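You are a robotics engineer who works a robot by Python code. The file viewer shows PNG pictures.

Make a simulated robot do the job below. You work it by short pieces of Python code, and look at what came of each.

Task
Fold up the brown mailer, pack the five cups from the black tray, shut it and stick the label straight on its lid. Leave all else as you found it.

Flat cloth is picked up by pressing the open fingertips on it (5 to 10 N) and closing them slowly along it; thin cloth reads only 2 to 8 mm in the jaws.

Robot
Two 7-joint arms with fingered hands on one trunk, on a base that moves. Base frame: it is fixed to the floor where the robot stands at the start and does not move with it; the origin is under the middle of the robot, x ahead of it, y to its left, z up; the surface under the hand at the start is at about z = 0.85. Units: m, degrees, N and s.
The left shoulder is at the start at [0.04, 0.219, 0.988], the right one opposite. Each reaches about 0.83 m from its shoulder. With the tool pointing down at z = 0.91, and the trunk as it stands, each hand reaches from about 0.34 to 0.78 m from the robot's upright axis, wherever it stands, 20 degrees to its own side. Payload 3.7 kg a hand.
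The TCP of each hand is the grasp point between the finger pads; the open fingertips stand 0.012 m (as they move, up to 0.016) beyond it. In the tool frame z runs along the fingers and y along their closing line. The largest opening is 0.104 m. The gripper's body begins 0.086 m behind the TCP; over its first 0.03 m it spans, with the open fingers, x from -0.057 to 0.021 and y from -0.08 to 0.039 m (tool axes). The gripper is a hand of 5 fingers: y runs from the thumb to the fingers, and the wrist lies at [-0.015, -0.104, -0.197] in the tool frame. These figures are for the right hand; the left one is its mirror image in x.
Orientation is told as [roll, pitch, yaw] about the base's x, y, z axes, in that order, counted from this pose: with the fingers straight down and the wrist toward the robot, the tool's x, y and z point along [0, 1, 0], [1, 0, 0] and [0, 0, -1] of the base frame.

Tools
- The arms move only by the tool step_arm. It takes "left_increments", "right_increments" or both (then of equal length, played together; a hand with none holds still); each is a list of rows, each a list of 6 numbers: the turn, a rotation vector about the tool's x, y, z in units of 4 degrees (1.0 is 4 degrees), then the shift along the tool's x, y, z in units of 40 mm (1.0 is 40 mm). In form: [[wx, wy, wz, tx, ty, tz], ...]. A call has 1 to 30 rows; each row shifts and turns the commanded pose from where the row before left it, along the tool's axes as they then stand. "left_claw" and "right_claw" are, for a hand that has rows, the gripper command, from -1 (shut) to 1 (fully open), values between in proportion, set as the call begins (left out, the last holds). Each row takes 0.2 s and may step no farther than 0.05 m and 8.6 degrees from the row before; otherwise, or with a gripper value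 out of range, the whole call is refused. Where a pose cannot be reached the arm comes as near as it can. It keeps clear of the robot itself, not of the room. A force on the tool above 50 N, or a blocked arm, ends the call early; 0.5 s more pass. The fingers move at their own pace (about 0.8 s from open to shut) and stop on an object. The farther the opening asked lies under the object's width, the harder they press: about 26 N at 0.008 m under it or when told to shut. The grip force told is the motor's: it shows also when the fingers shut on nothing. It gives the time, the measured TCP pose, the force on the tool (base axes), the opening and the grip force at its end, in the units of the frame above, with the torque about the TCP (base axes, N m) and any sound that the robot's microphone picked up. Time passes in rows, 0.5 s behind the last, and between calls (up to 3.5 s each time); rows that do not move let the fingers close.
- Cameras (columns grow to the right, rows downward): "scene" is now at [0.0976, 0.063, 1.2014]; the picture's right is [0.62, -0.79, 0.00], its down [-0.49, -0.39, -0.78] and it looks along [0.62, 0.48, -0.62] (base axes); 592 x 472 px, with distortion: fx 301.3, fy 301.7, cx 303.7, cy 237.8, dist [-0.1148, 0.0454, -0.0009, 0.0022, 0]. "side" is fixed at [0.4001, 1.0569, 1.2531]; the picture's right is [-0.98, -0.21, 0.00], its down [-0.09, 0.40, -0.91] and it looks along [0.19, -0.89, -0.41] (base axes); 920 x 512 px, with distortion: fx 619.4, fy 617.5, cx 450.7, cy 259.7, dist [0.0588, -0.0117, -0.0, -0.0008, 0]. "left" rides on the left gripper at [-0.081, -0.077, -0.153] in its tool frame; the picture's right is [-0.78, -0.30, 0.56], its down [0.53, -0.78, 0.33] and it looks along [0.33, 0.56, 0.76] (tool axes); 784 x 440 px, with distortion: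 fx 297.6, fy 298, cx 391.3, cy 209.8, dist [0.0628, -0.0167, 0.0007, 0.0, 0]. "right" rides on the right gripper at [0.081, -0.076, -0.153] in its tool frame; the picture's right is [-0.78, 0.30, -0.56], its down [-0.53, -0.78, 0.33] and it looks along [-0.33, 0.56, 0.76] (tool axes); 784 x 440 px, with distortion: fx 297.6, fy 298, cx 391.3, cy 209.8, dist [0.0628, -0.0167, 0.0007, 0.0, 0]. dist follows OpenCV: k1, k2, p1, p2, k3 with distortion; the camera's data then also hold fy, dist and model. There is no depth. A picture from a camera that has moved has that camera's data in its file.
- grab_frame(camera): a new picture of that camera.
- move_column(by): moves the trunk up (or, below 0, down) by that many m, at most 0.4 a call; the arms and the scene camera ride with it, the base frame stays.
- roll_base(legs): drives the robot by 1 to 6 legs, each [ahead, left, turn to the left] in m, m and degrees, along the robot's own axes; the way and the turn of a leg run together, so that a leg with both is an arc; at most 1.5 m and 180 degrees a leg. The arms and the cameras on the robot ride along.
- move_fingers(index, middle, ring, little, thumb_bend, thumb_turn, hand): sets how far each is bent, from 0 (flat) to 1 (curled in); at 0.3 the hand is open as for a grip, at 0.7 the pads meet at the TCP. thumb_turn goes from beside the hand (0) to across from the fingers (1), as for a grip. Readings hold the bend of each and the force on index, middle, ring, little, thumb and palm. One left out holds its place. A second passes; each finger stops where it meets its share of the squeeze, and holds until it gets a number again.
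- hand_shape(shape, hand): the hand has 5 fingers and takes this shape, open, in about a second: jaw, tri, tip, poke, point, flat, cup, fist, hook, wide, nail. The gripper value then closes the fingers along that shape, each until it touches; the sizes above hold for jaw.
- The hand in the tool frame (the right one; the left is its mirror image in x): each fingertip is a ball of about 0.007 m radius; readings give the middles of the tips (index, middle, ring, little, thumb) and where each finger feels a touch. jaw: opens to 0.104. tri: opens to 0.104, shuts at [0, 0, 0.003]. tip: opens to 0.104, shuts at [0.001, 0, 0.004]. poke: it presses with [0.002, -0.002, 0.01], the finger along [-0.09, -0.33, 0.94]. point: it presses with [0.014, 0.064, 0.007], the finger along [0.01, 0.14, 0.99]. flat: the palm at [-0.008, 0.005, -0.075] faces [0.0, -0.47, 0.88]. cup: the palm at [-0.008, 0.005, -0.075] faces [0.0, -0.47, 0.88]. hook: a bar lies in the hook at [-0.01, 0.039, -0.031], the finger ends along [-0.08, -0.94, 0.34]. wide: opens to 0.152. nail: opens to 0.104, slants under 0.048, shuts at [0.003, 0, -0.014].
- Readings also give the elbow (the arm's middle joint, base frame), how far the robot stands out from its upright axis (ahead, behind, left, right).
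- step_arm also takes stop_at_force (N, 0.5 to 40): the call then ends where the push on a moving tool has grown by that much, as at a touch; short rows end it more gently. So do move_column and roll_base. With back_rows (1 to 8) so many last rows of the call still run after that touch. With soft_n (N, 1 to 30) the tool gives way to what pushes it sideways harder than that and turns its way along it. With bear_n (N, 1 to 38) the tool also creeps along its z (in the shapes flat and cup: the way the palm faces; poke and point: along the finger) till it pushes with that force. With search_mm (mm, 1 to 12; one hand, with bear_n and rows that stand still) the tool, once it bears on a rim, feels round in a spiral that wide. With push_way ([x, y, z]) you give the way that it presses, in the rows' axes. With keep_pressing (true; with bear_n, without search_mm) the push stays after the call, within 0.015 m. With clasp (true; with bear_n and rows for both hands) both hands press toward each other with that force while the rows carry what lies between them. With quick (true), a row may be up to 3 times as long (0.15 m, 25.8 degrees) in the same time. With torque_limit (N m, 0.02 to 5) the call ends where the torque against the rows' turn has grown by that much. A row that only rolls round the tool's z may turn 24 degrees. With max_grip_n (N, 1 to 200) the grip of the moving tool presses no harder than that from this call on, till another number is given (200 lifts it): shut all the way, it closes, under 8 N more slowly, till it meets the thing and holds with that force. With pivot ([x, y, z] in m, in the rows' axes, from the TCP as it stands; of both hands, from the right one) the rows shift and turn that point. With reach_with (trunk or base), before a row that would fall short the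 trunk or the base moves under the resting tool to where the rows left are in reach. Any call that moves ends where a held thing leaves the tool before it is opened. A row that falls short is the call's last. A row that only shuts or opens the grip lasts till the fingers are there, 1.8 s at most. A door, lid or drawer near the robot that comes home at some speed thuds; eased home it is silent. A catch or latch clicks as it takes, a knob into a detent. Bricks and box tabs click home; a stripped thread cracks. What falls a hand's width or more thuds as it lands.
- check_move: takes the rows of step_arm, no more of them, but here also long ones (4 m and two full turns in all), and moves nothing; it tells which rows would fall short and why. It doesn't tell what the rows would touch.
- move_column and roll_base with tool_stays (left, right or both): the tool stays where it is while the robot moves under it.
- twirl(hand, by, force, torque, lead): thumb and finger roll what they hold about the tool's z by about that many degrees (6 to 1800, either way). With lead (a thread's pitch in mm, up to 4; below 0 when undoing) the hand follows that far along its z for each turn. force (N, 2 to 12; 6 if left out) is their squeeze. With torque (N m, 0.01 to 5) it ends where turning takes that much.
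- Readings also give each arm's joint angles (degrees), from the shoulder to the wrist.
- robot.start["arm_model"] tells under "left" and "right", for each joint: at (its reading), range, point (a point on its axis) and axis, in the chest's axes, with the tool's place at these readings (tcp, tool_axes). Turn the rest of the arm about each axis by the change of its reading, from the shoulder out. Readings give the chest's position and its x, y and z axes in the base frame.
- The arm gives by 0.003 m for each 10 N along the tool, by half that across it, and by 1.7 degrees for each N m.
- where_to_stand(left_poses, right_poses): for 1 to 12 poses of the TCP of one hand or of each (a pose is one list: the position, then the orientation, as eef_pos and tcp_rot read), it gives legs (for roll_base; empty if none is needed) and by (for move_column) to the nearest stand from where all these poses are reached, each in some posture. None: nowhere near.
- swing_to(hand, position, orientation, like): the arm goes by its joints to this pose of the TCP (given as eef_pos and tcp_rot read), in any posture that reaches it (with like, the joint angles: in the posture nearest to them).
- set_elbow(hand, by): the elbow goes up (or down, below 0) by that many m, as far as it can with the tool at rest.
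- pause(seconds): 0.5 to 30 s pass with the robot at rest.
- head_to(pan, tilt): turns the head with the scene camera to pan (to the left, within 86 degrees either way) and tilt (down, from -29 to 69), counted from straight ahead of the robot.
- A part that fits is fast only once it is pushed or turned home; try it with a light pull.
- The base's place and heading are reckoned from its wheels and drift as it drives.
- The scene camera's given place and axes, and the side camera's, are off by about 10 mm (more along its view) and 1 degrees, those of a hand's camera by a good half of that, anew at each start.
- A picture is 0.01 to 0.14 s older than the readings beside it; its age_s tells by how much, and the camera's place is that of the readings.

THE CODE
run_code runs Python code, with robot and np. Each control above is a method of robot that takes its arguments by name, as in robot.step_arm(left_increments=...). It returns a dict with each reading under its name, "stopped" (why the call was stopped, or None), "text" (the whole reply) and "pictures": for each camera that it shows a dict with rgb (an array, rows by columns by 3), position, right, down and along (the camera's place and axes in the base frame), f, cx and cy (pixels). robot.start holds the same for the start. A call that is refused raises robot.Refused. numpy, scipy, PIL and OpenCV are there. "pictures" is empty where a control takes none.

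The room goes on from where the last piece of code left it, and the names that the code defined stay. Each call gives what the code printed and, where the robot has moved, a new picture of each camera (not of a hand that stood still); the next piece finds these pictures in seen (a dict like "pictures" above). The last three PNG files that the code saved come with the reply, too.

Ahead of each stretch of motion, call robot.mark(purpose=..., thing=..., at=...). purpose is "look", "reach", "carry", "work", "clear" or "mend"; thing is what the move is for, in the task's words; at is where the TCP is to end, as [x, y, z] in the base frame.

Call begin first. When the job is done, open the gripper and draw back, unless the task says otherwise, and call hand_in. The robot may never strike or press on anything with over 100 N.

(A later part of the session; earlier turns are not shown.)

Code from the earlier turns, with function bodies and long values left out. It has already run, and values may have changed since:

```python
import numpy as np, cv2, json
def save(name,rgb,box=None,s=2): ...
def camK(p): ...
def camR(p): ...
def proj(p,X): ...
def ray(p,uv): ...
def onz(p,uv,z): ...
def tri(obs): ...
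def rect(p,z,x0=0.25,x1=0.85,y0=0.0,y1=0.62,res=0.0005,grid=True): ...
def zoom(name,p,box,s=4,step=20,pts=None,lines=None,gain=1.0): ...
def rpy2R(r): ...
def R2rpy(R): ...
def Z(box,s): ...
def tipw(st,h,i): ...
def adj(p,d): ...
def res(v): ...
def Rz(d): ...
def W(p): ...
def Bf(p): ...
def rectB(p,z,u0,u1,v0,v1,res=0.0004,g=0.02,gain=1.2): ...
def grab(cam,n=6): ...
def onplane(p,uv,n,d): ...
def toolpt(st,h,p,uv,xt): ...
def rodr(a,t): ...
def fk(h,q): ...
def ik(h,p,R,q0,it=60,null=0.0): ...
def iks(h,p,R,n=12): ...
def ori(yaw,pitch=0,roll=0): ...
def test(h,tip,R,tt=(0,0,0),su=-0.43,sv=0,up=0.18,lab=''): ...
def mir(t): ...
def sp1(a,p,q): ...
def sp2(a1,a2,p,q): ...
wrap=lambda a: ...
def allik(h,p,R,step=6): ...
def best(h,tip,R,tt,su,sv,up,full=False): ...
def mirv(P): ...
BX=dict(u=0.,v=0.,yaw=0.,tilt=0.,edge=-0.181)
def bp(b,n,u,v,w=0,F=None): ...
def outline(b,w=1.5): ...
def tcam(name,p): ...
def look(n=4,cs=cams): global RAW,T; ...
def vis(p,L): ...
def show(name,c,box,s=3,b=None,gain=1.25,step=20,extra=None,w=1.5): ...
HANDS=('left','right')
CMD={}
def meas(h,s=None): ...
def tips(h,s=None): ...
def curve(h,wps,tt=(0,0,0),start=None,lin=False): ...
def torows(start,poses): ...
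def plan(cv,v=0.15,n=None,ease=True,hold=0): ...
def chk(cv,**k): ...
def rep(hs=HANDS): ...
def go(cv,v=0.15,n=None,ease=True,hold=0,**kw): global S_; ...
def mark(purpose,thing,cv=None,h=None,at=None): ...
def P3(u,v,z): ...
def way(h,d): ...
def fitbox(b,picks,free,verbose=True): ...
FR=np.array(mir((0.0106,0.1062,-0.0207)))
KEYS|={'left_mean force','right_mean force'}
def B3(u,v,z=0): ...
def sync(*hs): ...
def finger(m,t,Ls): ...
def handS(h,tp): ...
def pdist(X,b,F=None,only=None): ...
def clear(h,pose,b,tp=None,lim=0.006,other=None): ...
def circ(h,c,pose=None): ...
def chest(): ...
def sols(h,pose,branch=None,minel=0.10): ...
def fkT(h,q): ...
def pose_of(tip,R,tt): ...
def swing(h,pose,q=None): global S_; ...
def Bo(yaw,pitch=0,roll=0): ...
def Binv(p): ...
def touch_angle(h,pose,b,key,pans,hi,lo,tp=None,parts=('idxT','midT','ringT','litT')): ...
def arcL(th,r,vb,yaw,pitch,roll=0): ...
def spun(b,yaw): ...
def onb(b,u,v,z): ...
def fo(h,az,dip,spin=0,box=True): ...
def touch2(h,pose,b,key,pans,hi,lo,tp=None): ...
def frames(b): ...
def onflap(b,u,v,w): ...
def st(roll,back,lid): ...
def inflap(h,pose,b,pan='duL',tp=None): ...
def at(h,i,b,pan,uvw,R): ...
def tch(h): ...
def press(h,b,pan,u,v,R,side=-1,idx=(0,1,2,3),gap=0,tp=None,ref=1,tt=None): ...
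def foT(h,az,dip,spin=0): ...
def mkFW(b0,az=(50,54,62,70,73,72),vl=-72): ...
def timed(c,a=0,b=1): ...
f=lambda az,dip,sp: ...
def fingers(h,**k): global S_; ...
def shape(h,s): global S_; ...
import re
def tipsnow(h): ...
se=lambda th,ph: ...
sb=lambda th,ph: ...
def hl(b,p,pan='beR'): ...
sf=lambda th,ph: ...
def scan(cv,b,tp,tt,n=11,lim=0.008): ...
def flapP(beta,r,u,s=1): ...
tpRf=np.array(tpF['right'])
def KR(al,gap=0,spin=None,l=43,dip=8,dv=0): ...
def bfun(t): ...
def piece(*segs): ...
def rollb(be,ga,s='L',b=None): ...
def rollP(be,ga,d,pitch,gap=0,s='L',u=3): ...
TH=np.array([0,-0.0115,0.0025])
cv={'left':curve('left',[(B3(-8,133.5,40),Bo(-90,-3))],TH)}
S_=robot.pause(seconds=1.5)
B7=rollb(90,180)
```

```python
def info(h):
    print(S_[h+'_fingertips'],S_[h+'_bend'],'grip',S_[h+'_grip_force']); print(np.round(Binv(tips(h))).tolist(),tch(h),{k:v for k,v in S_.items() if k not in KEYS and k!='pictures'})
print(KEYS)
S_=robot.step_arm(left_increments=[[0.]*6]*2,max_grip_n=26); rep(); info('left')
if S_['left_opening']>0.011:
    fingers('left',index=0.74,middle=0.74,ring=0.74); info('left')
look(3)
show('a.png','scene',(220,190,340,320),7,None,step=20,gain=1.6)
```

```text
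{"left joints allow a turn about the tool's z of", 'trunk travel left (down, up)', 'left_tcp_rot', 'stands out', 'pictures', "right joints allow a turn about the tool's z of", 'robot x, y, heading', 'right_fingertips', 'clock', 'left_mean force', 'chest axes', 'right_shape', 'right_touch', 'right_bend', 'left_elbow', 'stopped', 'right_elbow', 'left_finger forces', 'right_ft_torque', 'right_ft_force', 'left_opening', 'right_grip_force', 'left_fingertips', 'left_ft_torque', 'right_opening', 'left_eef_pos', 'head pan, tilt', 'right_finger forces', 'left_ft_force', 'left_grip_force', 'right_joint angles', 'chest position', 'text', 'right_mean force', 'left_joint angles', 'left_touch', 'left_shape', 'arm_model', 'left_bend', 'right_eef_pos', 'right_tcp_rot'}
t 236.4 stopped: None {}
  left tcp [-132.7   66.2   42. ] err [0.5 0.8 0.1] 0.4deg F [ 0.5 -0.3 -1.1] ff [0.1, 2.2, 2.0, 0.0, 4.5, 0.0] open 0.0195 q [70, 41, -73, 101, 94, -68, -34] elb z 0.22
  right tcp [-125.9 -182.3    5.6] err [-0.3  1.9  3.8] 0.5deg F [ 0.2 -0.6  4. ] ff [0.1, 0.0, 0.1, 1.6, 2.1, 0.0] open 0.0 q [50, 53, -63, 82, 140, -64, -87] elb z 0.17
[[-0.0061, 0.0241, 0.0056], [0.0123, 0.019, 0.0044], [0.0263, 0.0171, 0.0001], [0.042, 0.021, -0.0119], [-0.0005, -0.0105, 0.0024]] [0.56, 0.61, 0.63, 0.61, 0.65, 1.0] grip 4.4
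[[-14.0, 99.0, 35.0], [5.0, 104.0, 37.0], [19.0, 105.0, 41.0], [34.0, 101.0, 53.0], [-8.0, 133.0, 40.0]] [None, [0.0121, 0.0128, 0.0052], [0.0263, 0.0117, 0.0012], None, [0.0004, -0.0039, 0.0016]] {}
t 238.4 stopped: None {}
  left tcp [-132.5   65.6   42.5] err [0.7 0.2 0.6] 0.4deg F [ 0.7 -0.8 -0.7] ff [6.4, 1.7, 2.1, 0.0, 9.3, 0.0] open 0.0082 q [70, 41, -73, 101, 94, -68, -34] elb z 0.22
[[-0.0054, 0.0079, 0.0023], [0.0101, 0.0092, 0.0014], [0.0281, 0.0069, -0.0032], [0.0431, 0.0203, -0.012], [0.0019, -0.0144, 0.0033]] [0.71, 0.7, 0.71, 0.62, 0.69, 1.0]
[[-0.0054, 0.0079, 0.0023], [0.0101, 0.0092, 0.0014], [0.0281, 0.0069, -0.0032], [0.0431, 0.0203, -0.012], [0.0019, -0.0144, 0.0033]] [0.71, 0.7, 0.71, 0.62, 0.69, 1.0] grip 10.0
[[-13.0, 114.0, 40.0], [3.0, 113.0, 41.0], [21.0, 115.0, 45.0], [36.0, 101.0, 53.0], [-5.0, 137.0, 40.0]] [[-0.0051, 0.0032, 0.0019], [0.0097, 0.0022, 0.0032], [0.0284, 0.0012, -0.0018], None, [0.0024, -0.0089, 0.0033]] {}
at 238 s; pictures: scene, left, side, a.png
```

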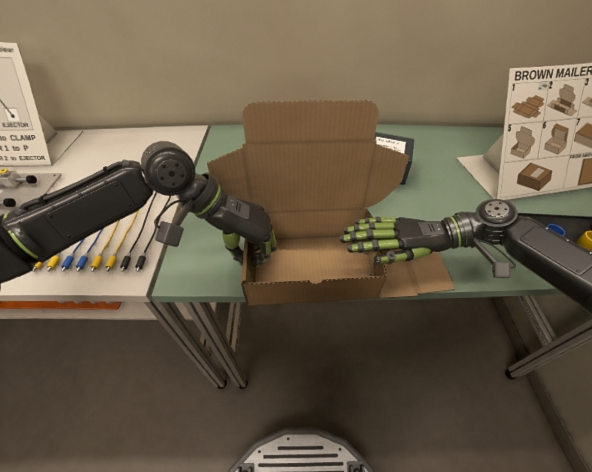

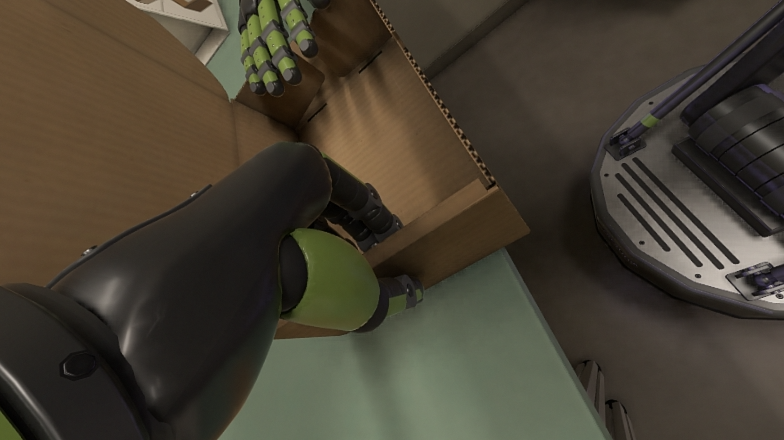

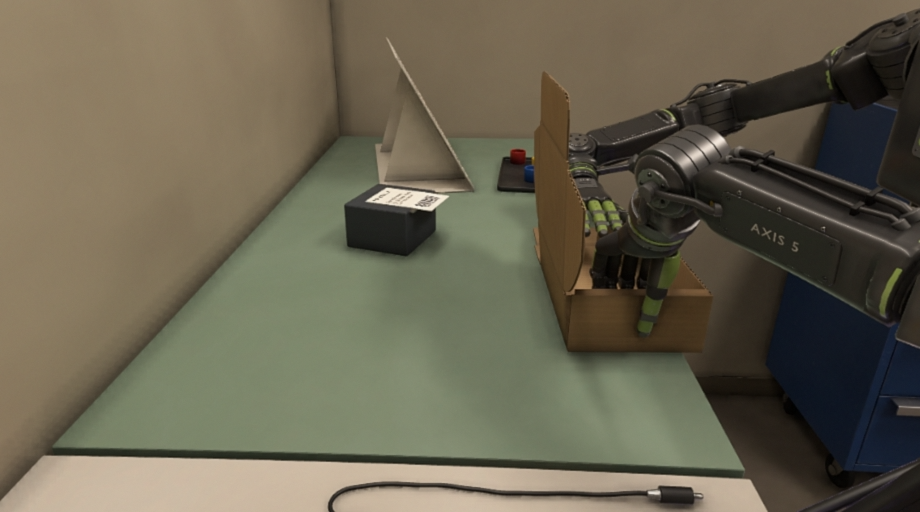

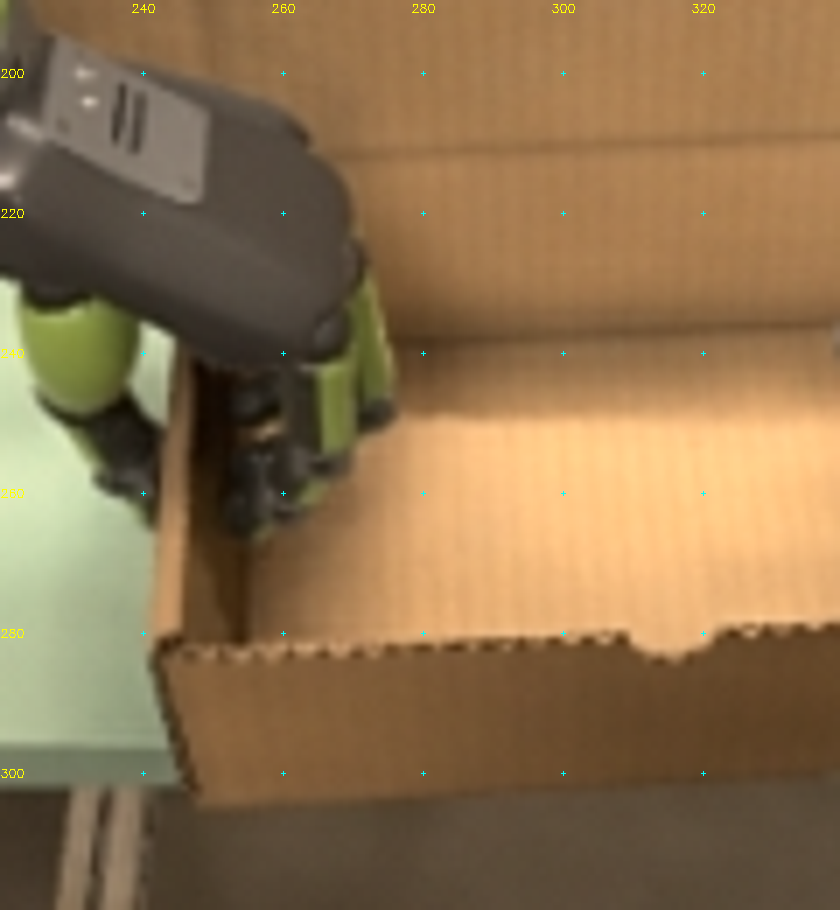

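```python
print(S_['text'])
show('c.png','left',(430,140,560,270),7,None,step=20,gain=1.6)
show('b.png','right',(340,40,480,160),7,None,step=20,gain=1.6)
show('a.png','side',(550,260,730,370),6,None,step=20,gain=1.6)
```

```text
clock: 238.4
left_eef_pos: [0.3217, 0.387, 0.8915]
left_tcp_rot: [-0.1, 3.3, -78.3]
left_ft_force: [0.8, -0.7, -0.7]
left_mean force: [-0.17, -0.74, 0.17]
left_ft_torque: [0.08, 0.01, -0.04]
left_opening: 0.0082
left_grip_force: 10.0
left_shape: fingers
left_bend: [0.71, 0.7, 0.71, 0.62, 0.69, 1.0]
left_finger forces: [6.4, 1.7, 2.1, 0.0, 9.3, 0.0]
left_fingertips: [[-0.0054, 0.0079, 0.0023], [0.0101, 0.0092, 0.0014], [0.0281, 0.0069, -0.0032], [0.0431, 0.0203, -0.012], [0.0019, -0.0144, 0.0033]]
left_touch: [[-0.0051, 0.0032, 0.0019], [0.0097, 0.0022, 0.0032], [0.0284, 0.0012, -0.0018], -, [0.0024, -0.0089, 0.0033]]
left_joint angles: [70.0, 41.4, -72.6, 100.9, 94.2, -67.7, -33.7]
left_elbow: [0.1058, 0.6801, 1.067]
right_eef_pos: [0.366, 0.1431, 0.8544]
right_tcp_rot: [3.9, -32.4, 97.3]
right_ft_force: [-1.1, 0.4, 4.2]
right_mean force: [0.29, 0.11, 3.18]
right_ft_torque: [0.06, -0.05, 0.0]
right_opening: 0.0
right_grip_force: 0.0
right_shape: flat
right_bend: [0.0, 0.0, 0.0, 0.0, 0.7, 0.0]
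right_finger forces: [0.1, 0.0, 0.1, 1.6, 1.9, 0.1]
right_fingertips: [[0.0128, 0.0959, -0.0239], [-0.0104, 0.1068, -0.0193], [-0.0321, 0.0966, -0.0238], [-0.0547, 0.0755, -0.0359], [0.035, 0.0579, -0.0474]]
right_touch: [-, -, -, [-0.0521, 0.0453, -0.056], [0.033, 0.0456, -0.0472]]
right_joint angles: [50.0, 53.0, -63.2, 82.5, 139.7, -63.9, -87.3]
right_elbow: [0.171, -0.1946, 1.0238]
trunk travel left (down, up): [-0.384, 0.088]
robot x, y, heading: [-0.1017, 0.2282, 9.2]
stands out: [0.517, 0.354, 0.487, 0.535]
chest position: [-0.101, 0.2288, 1.1474]
chest axes: [[0.987, 0.1607, -0.0019], [-0.1607, 0.987, 0.0007], [0.002, -0.0004, 1.0]]
head pan, tilt: [-0.1, 50.1]
at 238 s; pictures: c.png, b.png, a.png
```

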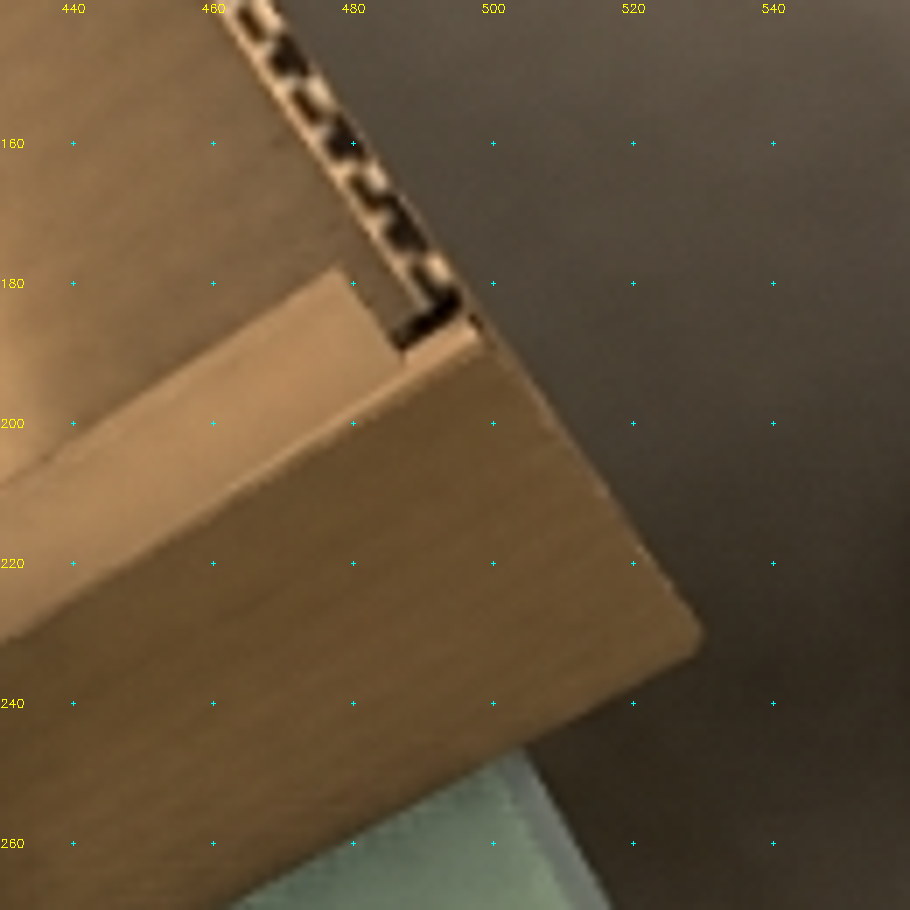

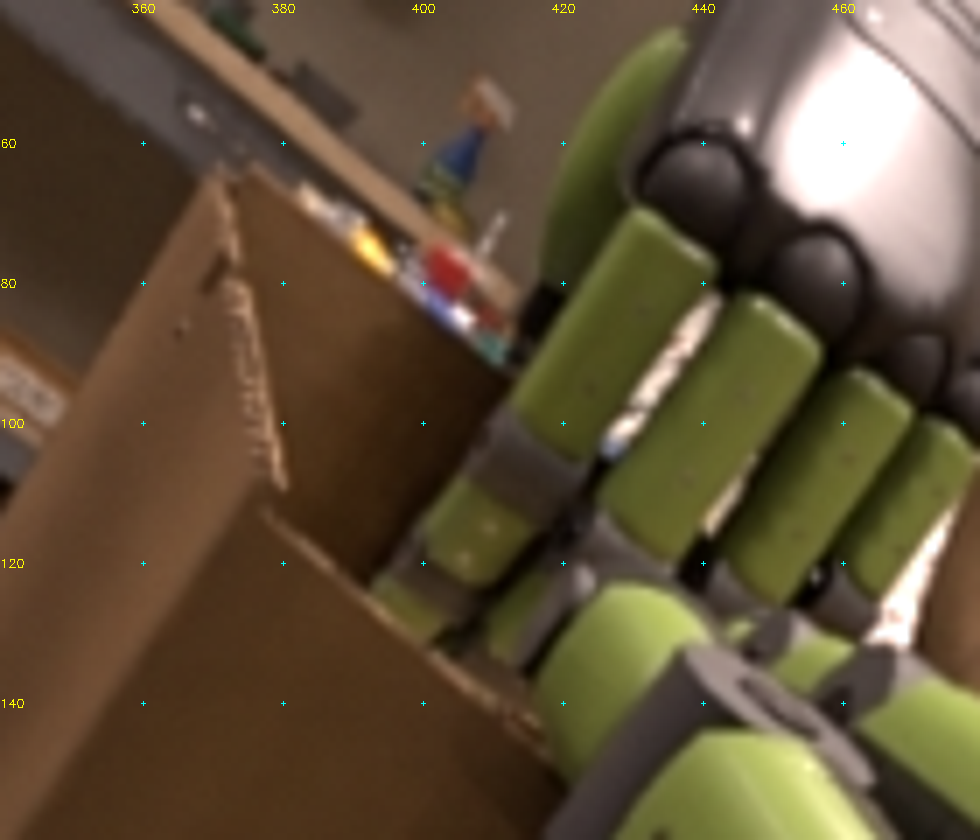

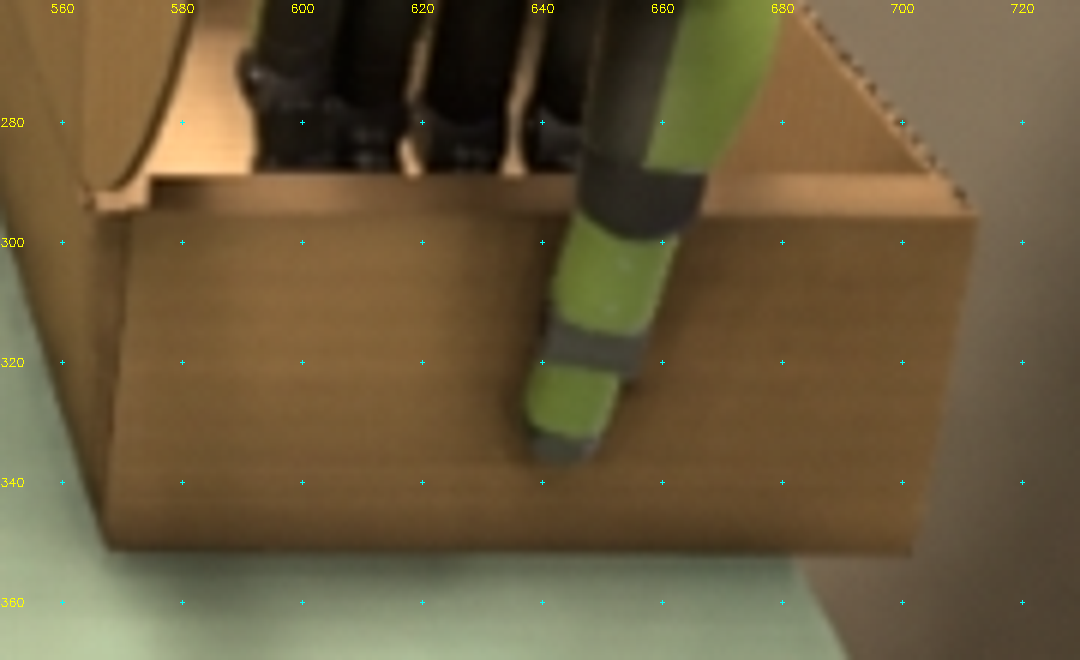

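```python
_rep=rep
def rep(hs=HANDS):
    _rep(hs)
    for l in S_['text'].split('\n'):
        if re.search('click|sound|heard|thud|crack',l): print('  >>',l)
cv={'left':curve('left',[(CMD['left'][0]+[0,0,-0.010],None)])}
mark('work','tabs of the left inner wall',cv); go(cv,n=5,ease=False,stop_at_force=25); info('left')
look(3)
show('c.png','left',(430,140,560,270),7,None,step=20,gain=1.6)
show('a.png','side',(550,260,730,370),6,None,step=20,gain=1.6)
```

```text
t 239.9 stopped: None {}
  left tcp [-131.7   64.6   37.7] err [ 1.5 -0.8  5.8] 0.3deg F [-1.2  0.7 11.1] ff [7.2, 1.1, 1.7, 0.1, 11.0, 0.0] open 0.0072 q [69, 41, -73, 101, 94, -67, -34] elb z 0.22
  right tcp [-126.1 -182.2    5.3] err [-0.5  2.   3.5] 0.4deg F [-0.6 -0.   2.6] ff [0.0, 0.1, 0.0, 1.4, 1.8, 0.0] open 0.0 q [50, 53, -63, 82, 140, -64, -87] elb z 0.17
[[-0.0046, 0.0055, 0.001], [0.0105, 0.0073, 0.0005], [0.0286, 0.0055, -0.0044], [0.0431, 0.0203, -0.012], [0.0022, -0.0156, 0.0048]] [0.72, 0.71, 0.72, 0.62, 0.7, 1.0] grip 10.3
[[-11.0, 116.0, 36.0], [4.0, 114.0, 37.0], [22.0, 115.0, 42.0], [36.0, 100.0, 49.0], [-4.0, 137.0, 34.0]] [[-0.0048, 0.0009, 0.0013], [0.0097, 0.0004, 0.0014], [0.028, -0.0001, -0.0038], None, [0.002, -0.0112, 0.004]] {}
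at 240 s; pictures: scene, left, side, c.png, a.png
```

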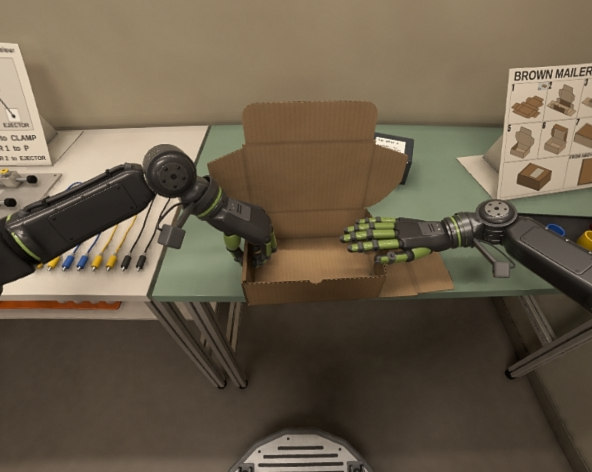

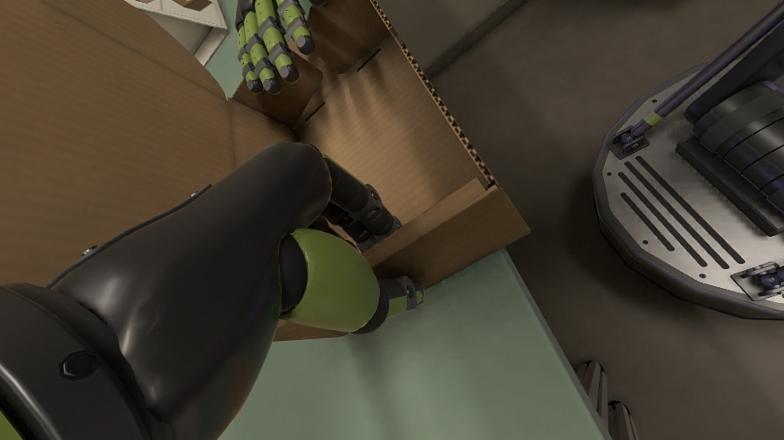

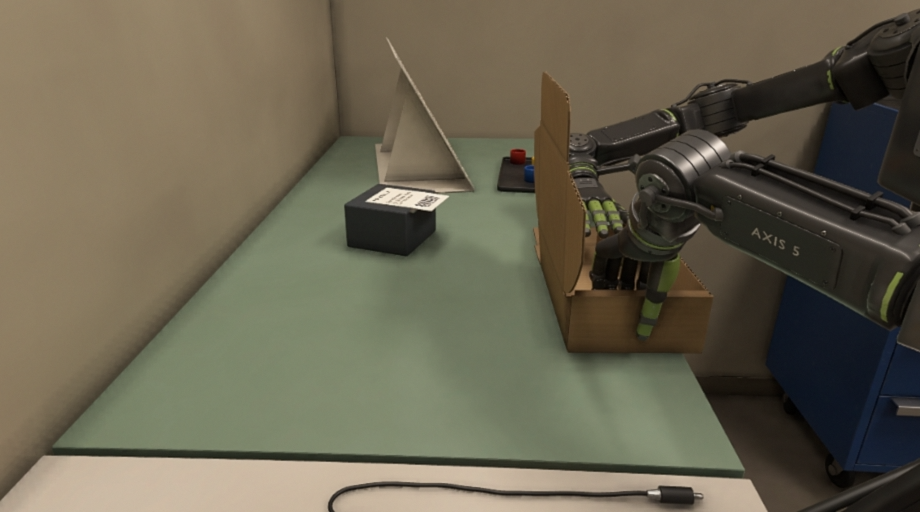

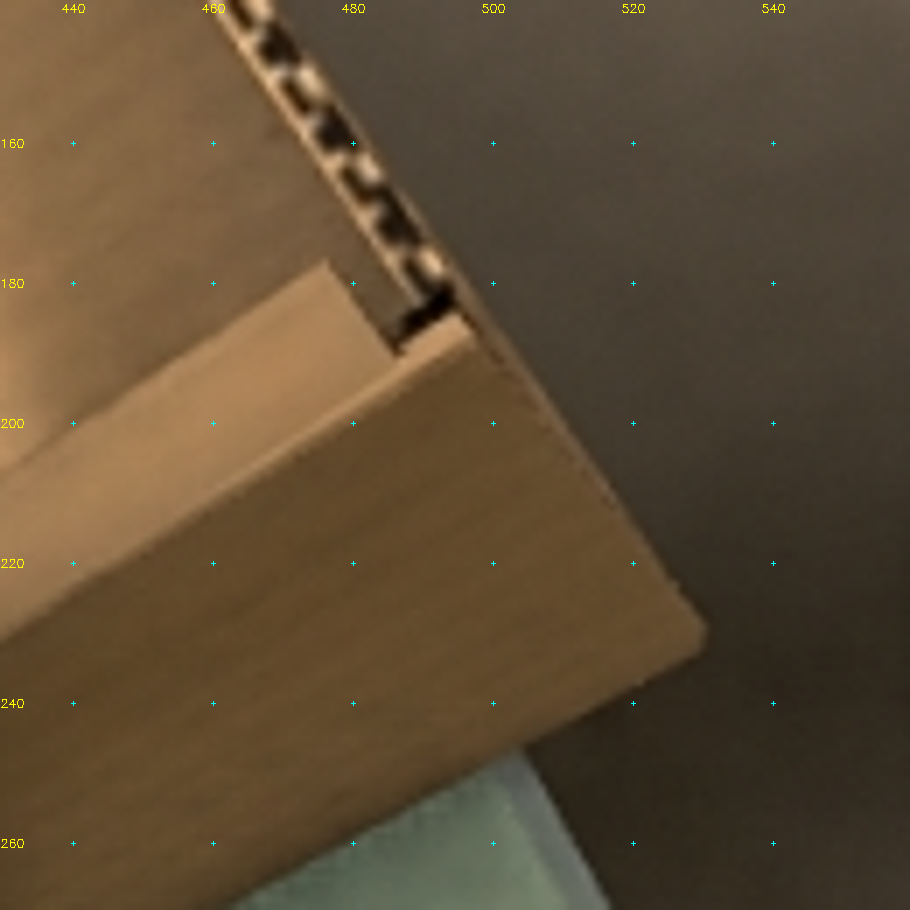

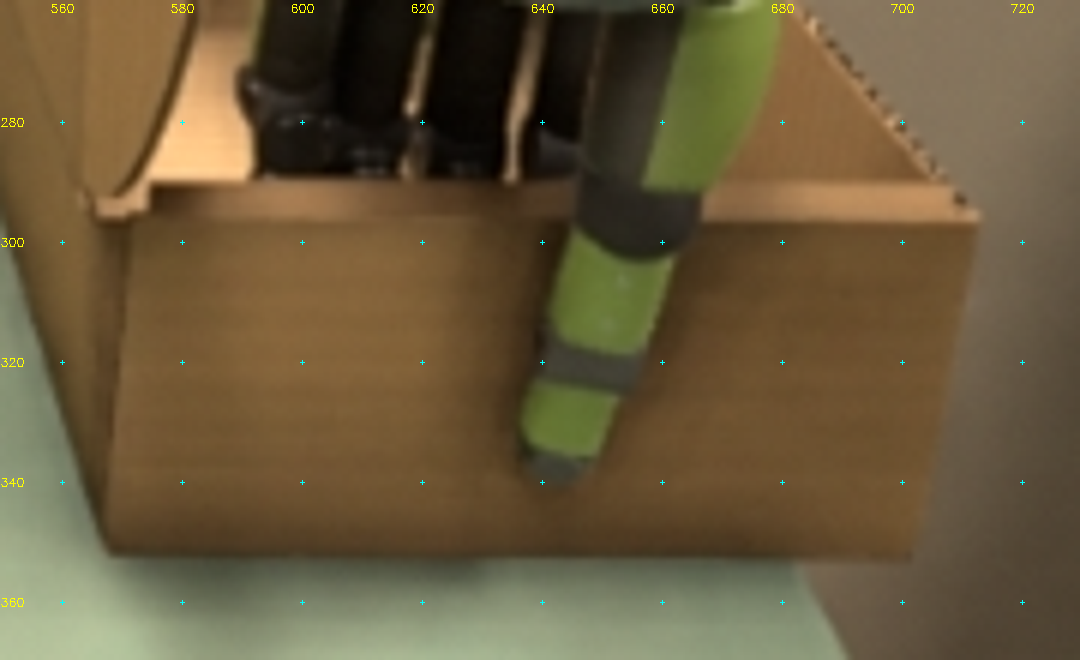

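```python
zc=Z((430,140),7); za=Z((550,260),6)
B7=dict(BX,outL=90,topL=66,inL=114,front=89); B7['v']+=0.008
show('b.png','left',(280,20,420,140),7,B7,step=20,gain=1.6)
pk=[('left','outL',-78,120.7,-1.5,zc(708,640)),('left','outL',-78,194.7,-1.5,zc(476,340)),('left','inL',-74.3,201.5,-1.5,zc(328,260)),('side','outL',-78,194.7,-1.5,za(981,220)),('side','outL',78,194.7,-1.5,za(131,221)),('side','outL',78,120.7,-1.5,za(110,553)),('side','outL',-78,120.7,-1.5,za(912,556))]
show('c.png','left',(430,140,560,270),7,B7,step=20,gain=1.6)
show('a.png','scene',(220,190,480,320),4,B7,step=50,gain=1.4)
```

```text
at 240 s; pictures: b.png, c.png, a.png
```

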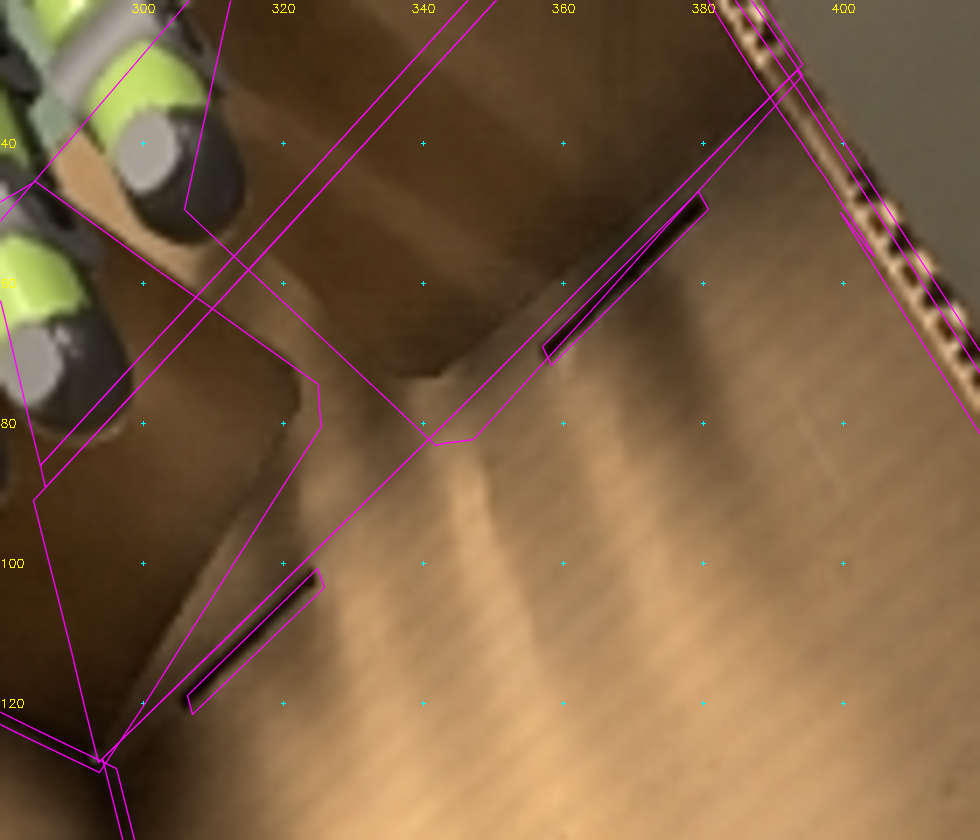

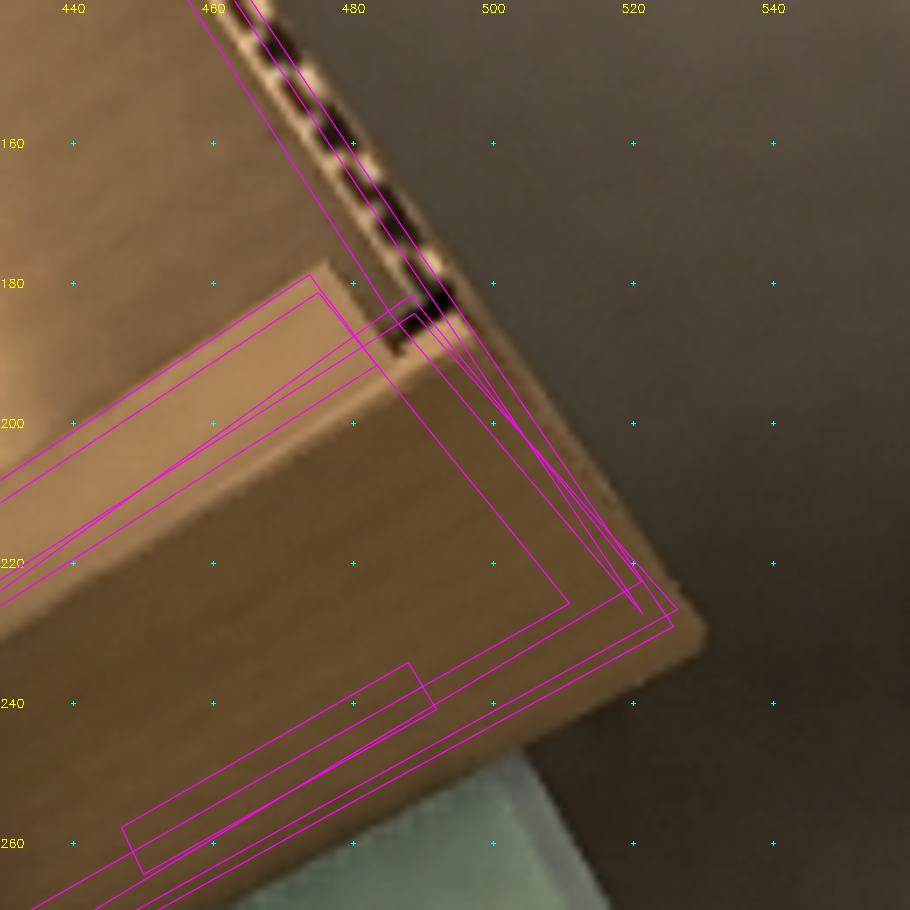

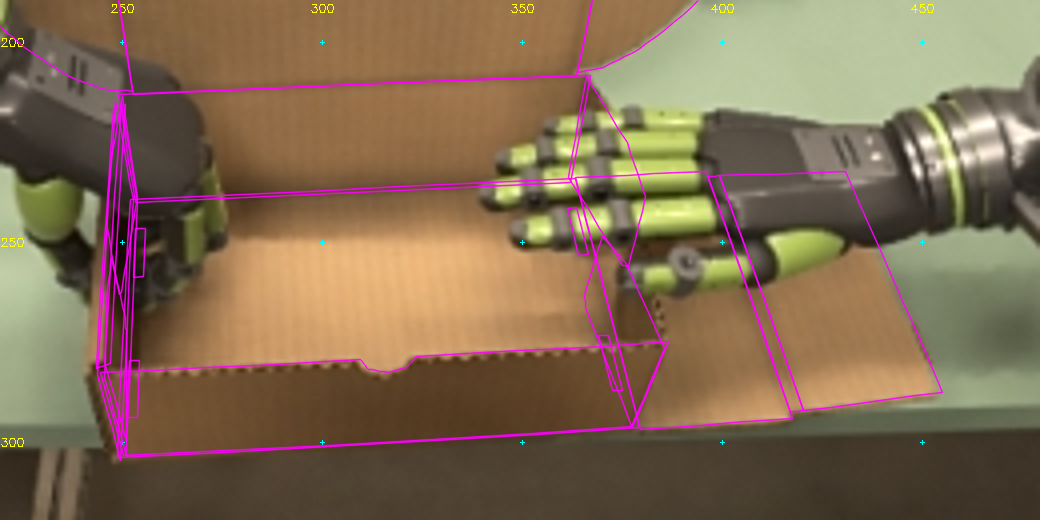

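```python
BX.update(B7); BX['u']-=0.001; BX.update(feR=84,beR=74)
tpL=np.array(S_['left_fingertips']); OL=('left',meas('left'),tpL)
for az,dip,u in[(25,55,-52),(15,60,-52),(35,55,-55),(25,65,-52),(45,50,-58)]:
    ps=pose_of(B3(u,115.5,86),fo('right',az,dip),FR); s=sols('right',ps,False)
    print((az,dip,u),clear('right',ps,BX,tpRf,lim=0.02,other=OL),(round(s[0][0]),np.round(s[0][1]).astype(int).tolist()) if s else None)
RS=fo('right',22,60)
p0=CMD['right'][0]+CMD['right'][1]@FR
cR=curve('right',[(p0+[-0.003,0.003,0.022],fo('right',88,11,3)),(B3(-45,20,125),fo('right',62,40)),(B3(-56,100,118),fo('right',28,58)),(B3(-53,115.5,96),RS)],FR)
scan({'right':cR},BX,{'right':tpRf,'left':tpL},{'right':FR},n=13,lim=0.015)
chk({'right':cR},v=0.16)
```

```text
(25, 55, -52) {'idxT/front': 15, 'midT/front': 20, 'idxT/feL': 15, 'midT/feL': 6, 'idxT/outL': 11, 'midT/outL': 3, 'idxT/topL': 11, 'mid/topL': 17, 'midT/topL': -1, 'ringT/topL': 17, 'idxT/inL': 13, 'mid/inL': 17, 'midT/inL': -1, 'ringT/inL': 17, 'mid/hand': 16, 'midT/hand': 16, 'ring/hand': 7, 'ringT/hand': 7, 'lit/hand': 15, 'litT/hand': 13} (20, [131, 2, -120, 124, 87, -45, 94])
(15, 60, -52) {'idxT/front': 19, 'midT/front': 20, 'idxT/feL': 18, 'midT/feL': 6, 'idxT/outL': 13, 'midT/outL': 3, 'idxT/topL': 13, 'mid/topL': 17, 'midT/topL': -1, 'ringT/topL': 18, 'idxT/inL': 16, 'mid/inL': 17, 'midT/inL': -1, 'ringT/inL': 18, 'mid/hand': 15, 'midT/hand': 16, 'ring/hand': 9, 'ringT/hand': 9, 'lit/hand': 19, 'litT/hand': 18} (26, [111, 5, -102, 118, 87, -73, 96])
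(35, 55, -55) {'idxT/front': 11, 'midT/front': 17, 'idxT/feL': 13, 'midT/feL': 6, 'idxT/outL': 9, 'midT/outL': 3, 'idxT/topL': 9, 'mid/topL': 17, 'midT/topL': -1, 'ringT/topL': 17, 'idxT/inL': 11, 'mid/inL': 17, 'midT/inL': -1, 'ringT/inL': 17, 'mid/hand': 19, 'midT/hand': 19, 'ring/hand': 5, 'ringT/hand': 5, 'lit/hand': 10, 'litT/hand': 8} (18, [136, 3, -126, 126, 89, -35, 81])
(25, 65, -52) {'idxT/front': 16, 'midT/front': 20, 'idxT/feL': 16, 'midT/feL': 6, 'idxT/outL': 12, 'midT/outL': 3, 'idxT/topL': 12, 'mid/topL': 17, 'midT/topL': -1, 'ringT/topL': 18, 'idxT/inL': 15, 'mid/inL': 17, 'midT/inL': -1, 'ringT/inL': 18, 'mid/hand': 12, 'midT/hand': 14, 'ring/hand': 3, 'ringT/hand': 3, 'lit/hand': 9, 'litT/hand': 8} (29, [118, 7, -108, 115, 99, -64, 76])
(45, 50, -58) {'idxT/front': 9, 'midT/front': 14, 'idxT/feL': 11, 'midT/feL': 6, 'idxT/outL': 7, 'midT/outL': 3, 'idxT/topL': 8, 'mid/topL': 16, 'midT/topL': -1, 'ringT/topL': 16, 'idxT/inL': 9, 'mid/inL': 16, 'midT/inL': -1, 'ringT/inL': 16, 'ring/hand': 6, 'ringT/hand': 6, 'lit/hand': 8, 'litT/hand': 4} (14, [136, 6, -132, 130, 72, -27, 84])
0.00 r [4, -57, 75] {'idx/feR': 9, 'thb/feR': -2, 'thbT/feR': -8, 'ring/beR': 7, 'lit/beR': 2, 'litT/beR': 13} 40
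0.08 r [0, -53, 99] {} 43
0.17 r [-8, -43, 109] {} 43
0.25 r [-18, -29, 116] {} 33
0.33 r [-30, -12, 121] {} 23
0.42 r [-40, 6, 124] {} 16
0.50 r [-45, 22, 125] {} 12
0.58 r [-49, 37, 125] {} 9
0.67 r [-52, 52, 124] {} 9
0.75 r [-55, 67, 123] {'midT/hand': 11} 11
0.83 r [-56, 83, 121] {'midT/hand': 7, 'ringT/hand': 12} 14
0.92 r [-56, 99, 118] {'mid/hand': 13, 'midT/hand': 9, 'ring/hand': 15, 'ringT/hand': 6} 20
1.00 r [-53, 116, 96] {'midT/outL': 12, 'midT/topL': 9, 'midT/inL': 9, 'mid/hand': 12, 'midT/hand': 12, 'ring/hand': 6, 'ringT/hand': 5, 'litT/hand': 15} 25
rows 14 every row is in reach
right fingertips at the last pose, as now bent (base frame): [[0.258, 0.393, 0.956], [0.276, 0.38, 0.948], [0.283, 0.357, 0.956], [0.283, 0.33, 0.974], [0.222, 0.397, 0.991]]
at 240 s; pictures: scene, side
```

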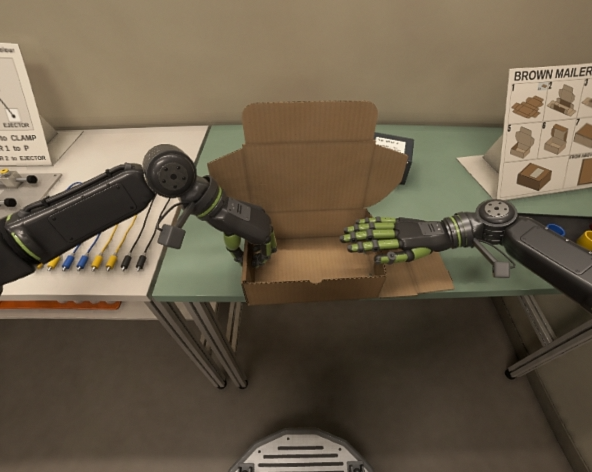

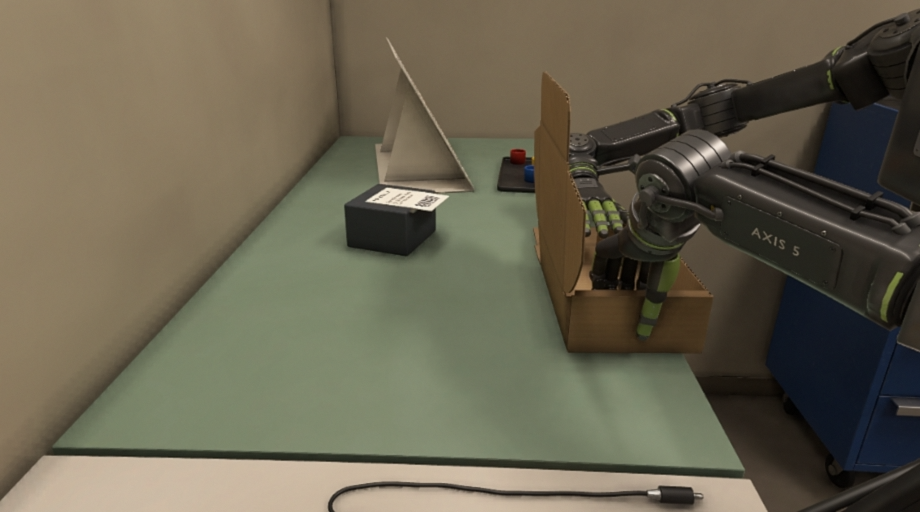

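```python
RS=fo('right',15,62)
cR=curve('right',[(p0+[-0.003,0.003,0.020],fo('right',88,12,3)),(B3(-38,5,125),fo('right',68,50)),(B3(-60,98,118),fo('right',24,62)),(B3(-54,115.5,97),RS)],FR)
scan({'right':cR},BX,{'right':tpRf,'left':tpL},{'right':FR},n=9,lim=0.008)
cv={'right':cR}; r=chk(cv,v=0.16)
if 'every row' in r['text']:
    mark('reach','top of the left side wall',cv); go(cv,v=0.16); print(np.round(Binv(tips('right')),1))
    look(3)
    show('c.png','left',(380,60,620,300),4,None,step=20,gain=1.5)
    show('a.png','scene',(200,200,340,320),7,None,step=20,gain=1.5)
```

```text
0.00 r [4, -57, 75] {'thb/feR': -2, 'thbT/feR': -8, 'ring/beR': 7, 'lit/beR': 2} 40
0.12 r [-4, -47, 105] {} 46
0.25 r [-17, -31, 117] {} 34
0.38 r [-30, -10, 124] {} 25
0.50 r [-40, 11, 125] {} 19
0.62 r [-49, 36, 124] {} 15
0.75 r [-57, 63, 122] {} 16
0.88 r [-60, 90, 119] {} 21
1.00 r [-54, 116, 97] {} 28
rows 16 every row is in reach
right fingertips at the last pose, as now bent (base frame): [[0.259, 0.396, 0.957], [0.275, 0.38, 0.949], [0.279, 0.357, 0.957], [0.276, 0.33, 0.976], [0.225, 0.404, 0.993]]
t 244.2 stopped: None {}
  left tcp [-132.8   65.8   36.5] err [0.4 0.4 4.6] 0.3deg F [-2.  -0.2  9.3] ff [7.5, 0.9, 1.8, 0.0, 9.9, 0.0] open 0.0068 q [69, 41, -73, 101, 94, -67, -34] elb z 0.21
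  right tcp [-281.2   42.5  121.5] err [2.8 1.2 3.9] 0.6deg F [0.3 0.3 0.4] ff [0.0, 0.1, 0.0, 0.0, 0.0, 0.1] open 0.0 q [98, 8, -87, 116, 84, -90, 91] elb z 0.34
[[-65.3 137.2 107.9]
 [-51.2 117.1  99.3]
 [-53.1  94.  107.1]
 [-61.7  66.9 126.5]
 [-98.3 156.6 144.2]]
at 244 s; pictures: scene, right, side, c.png, a.png
```

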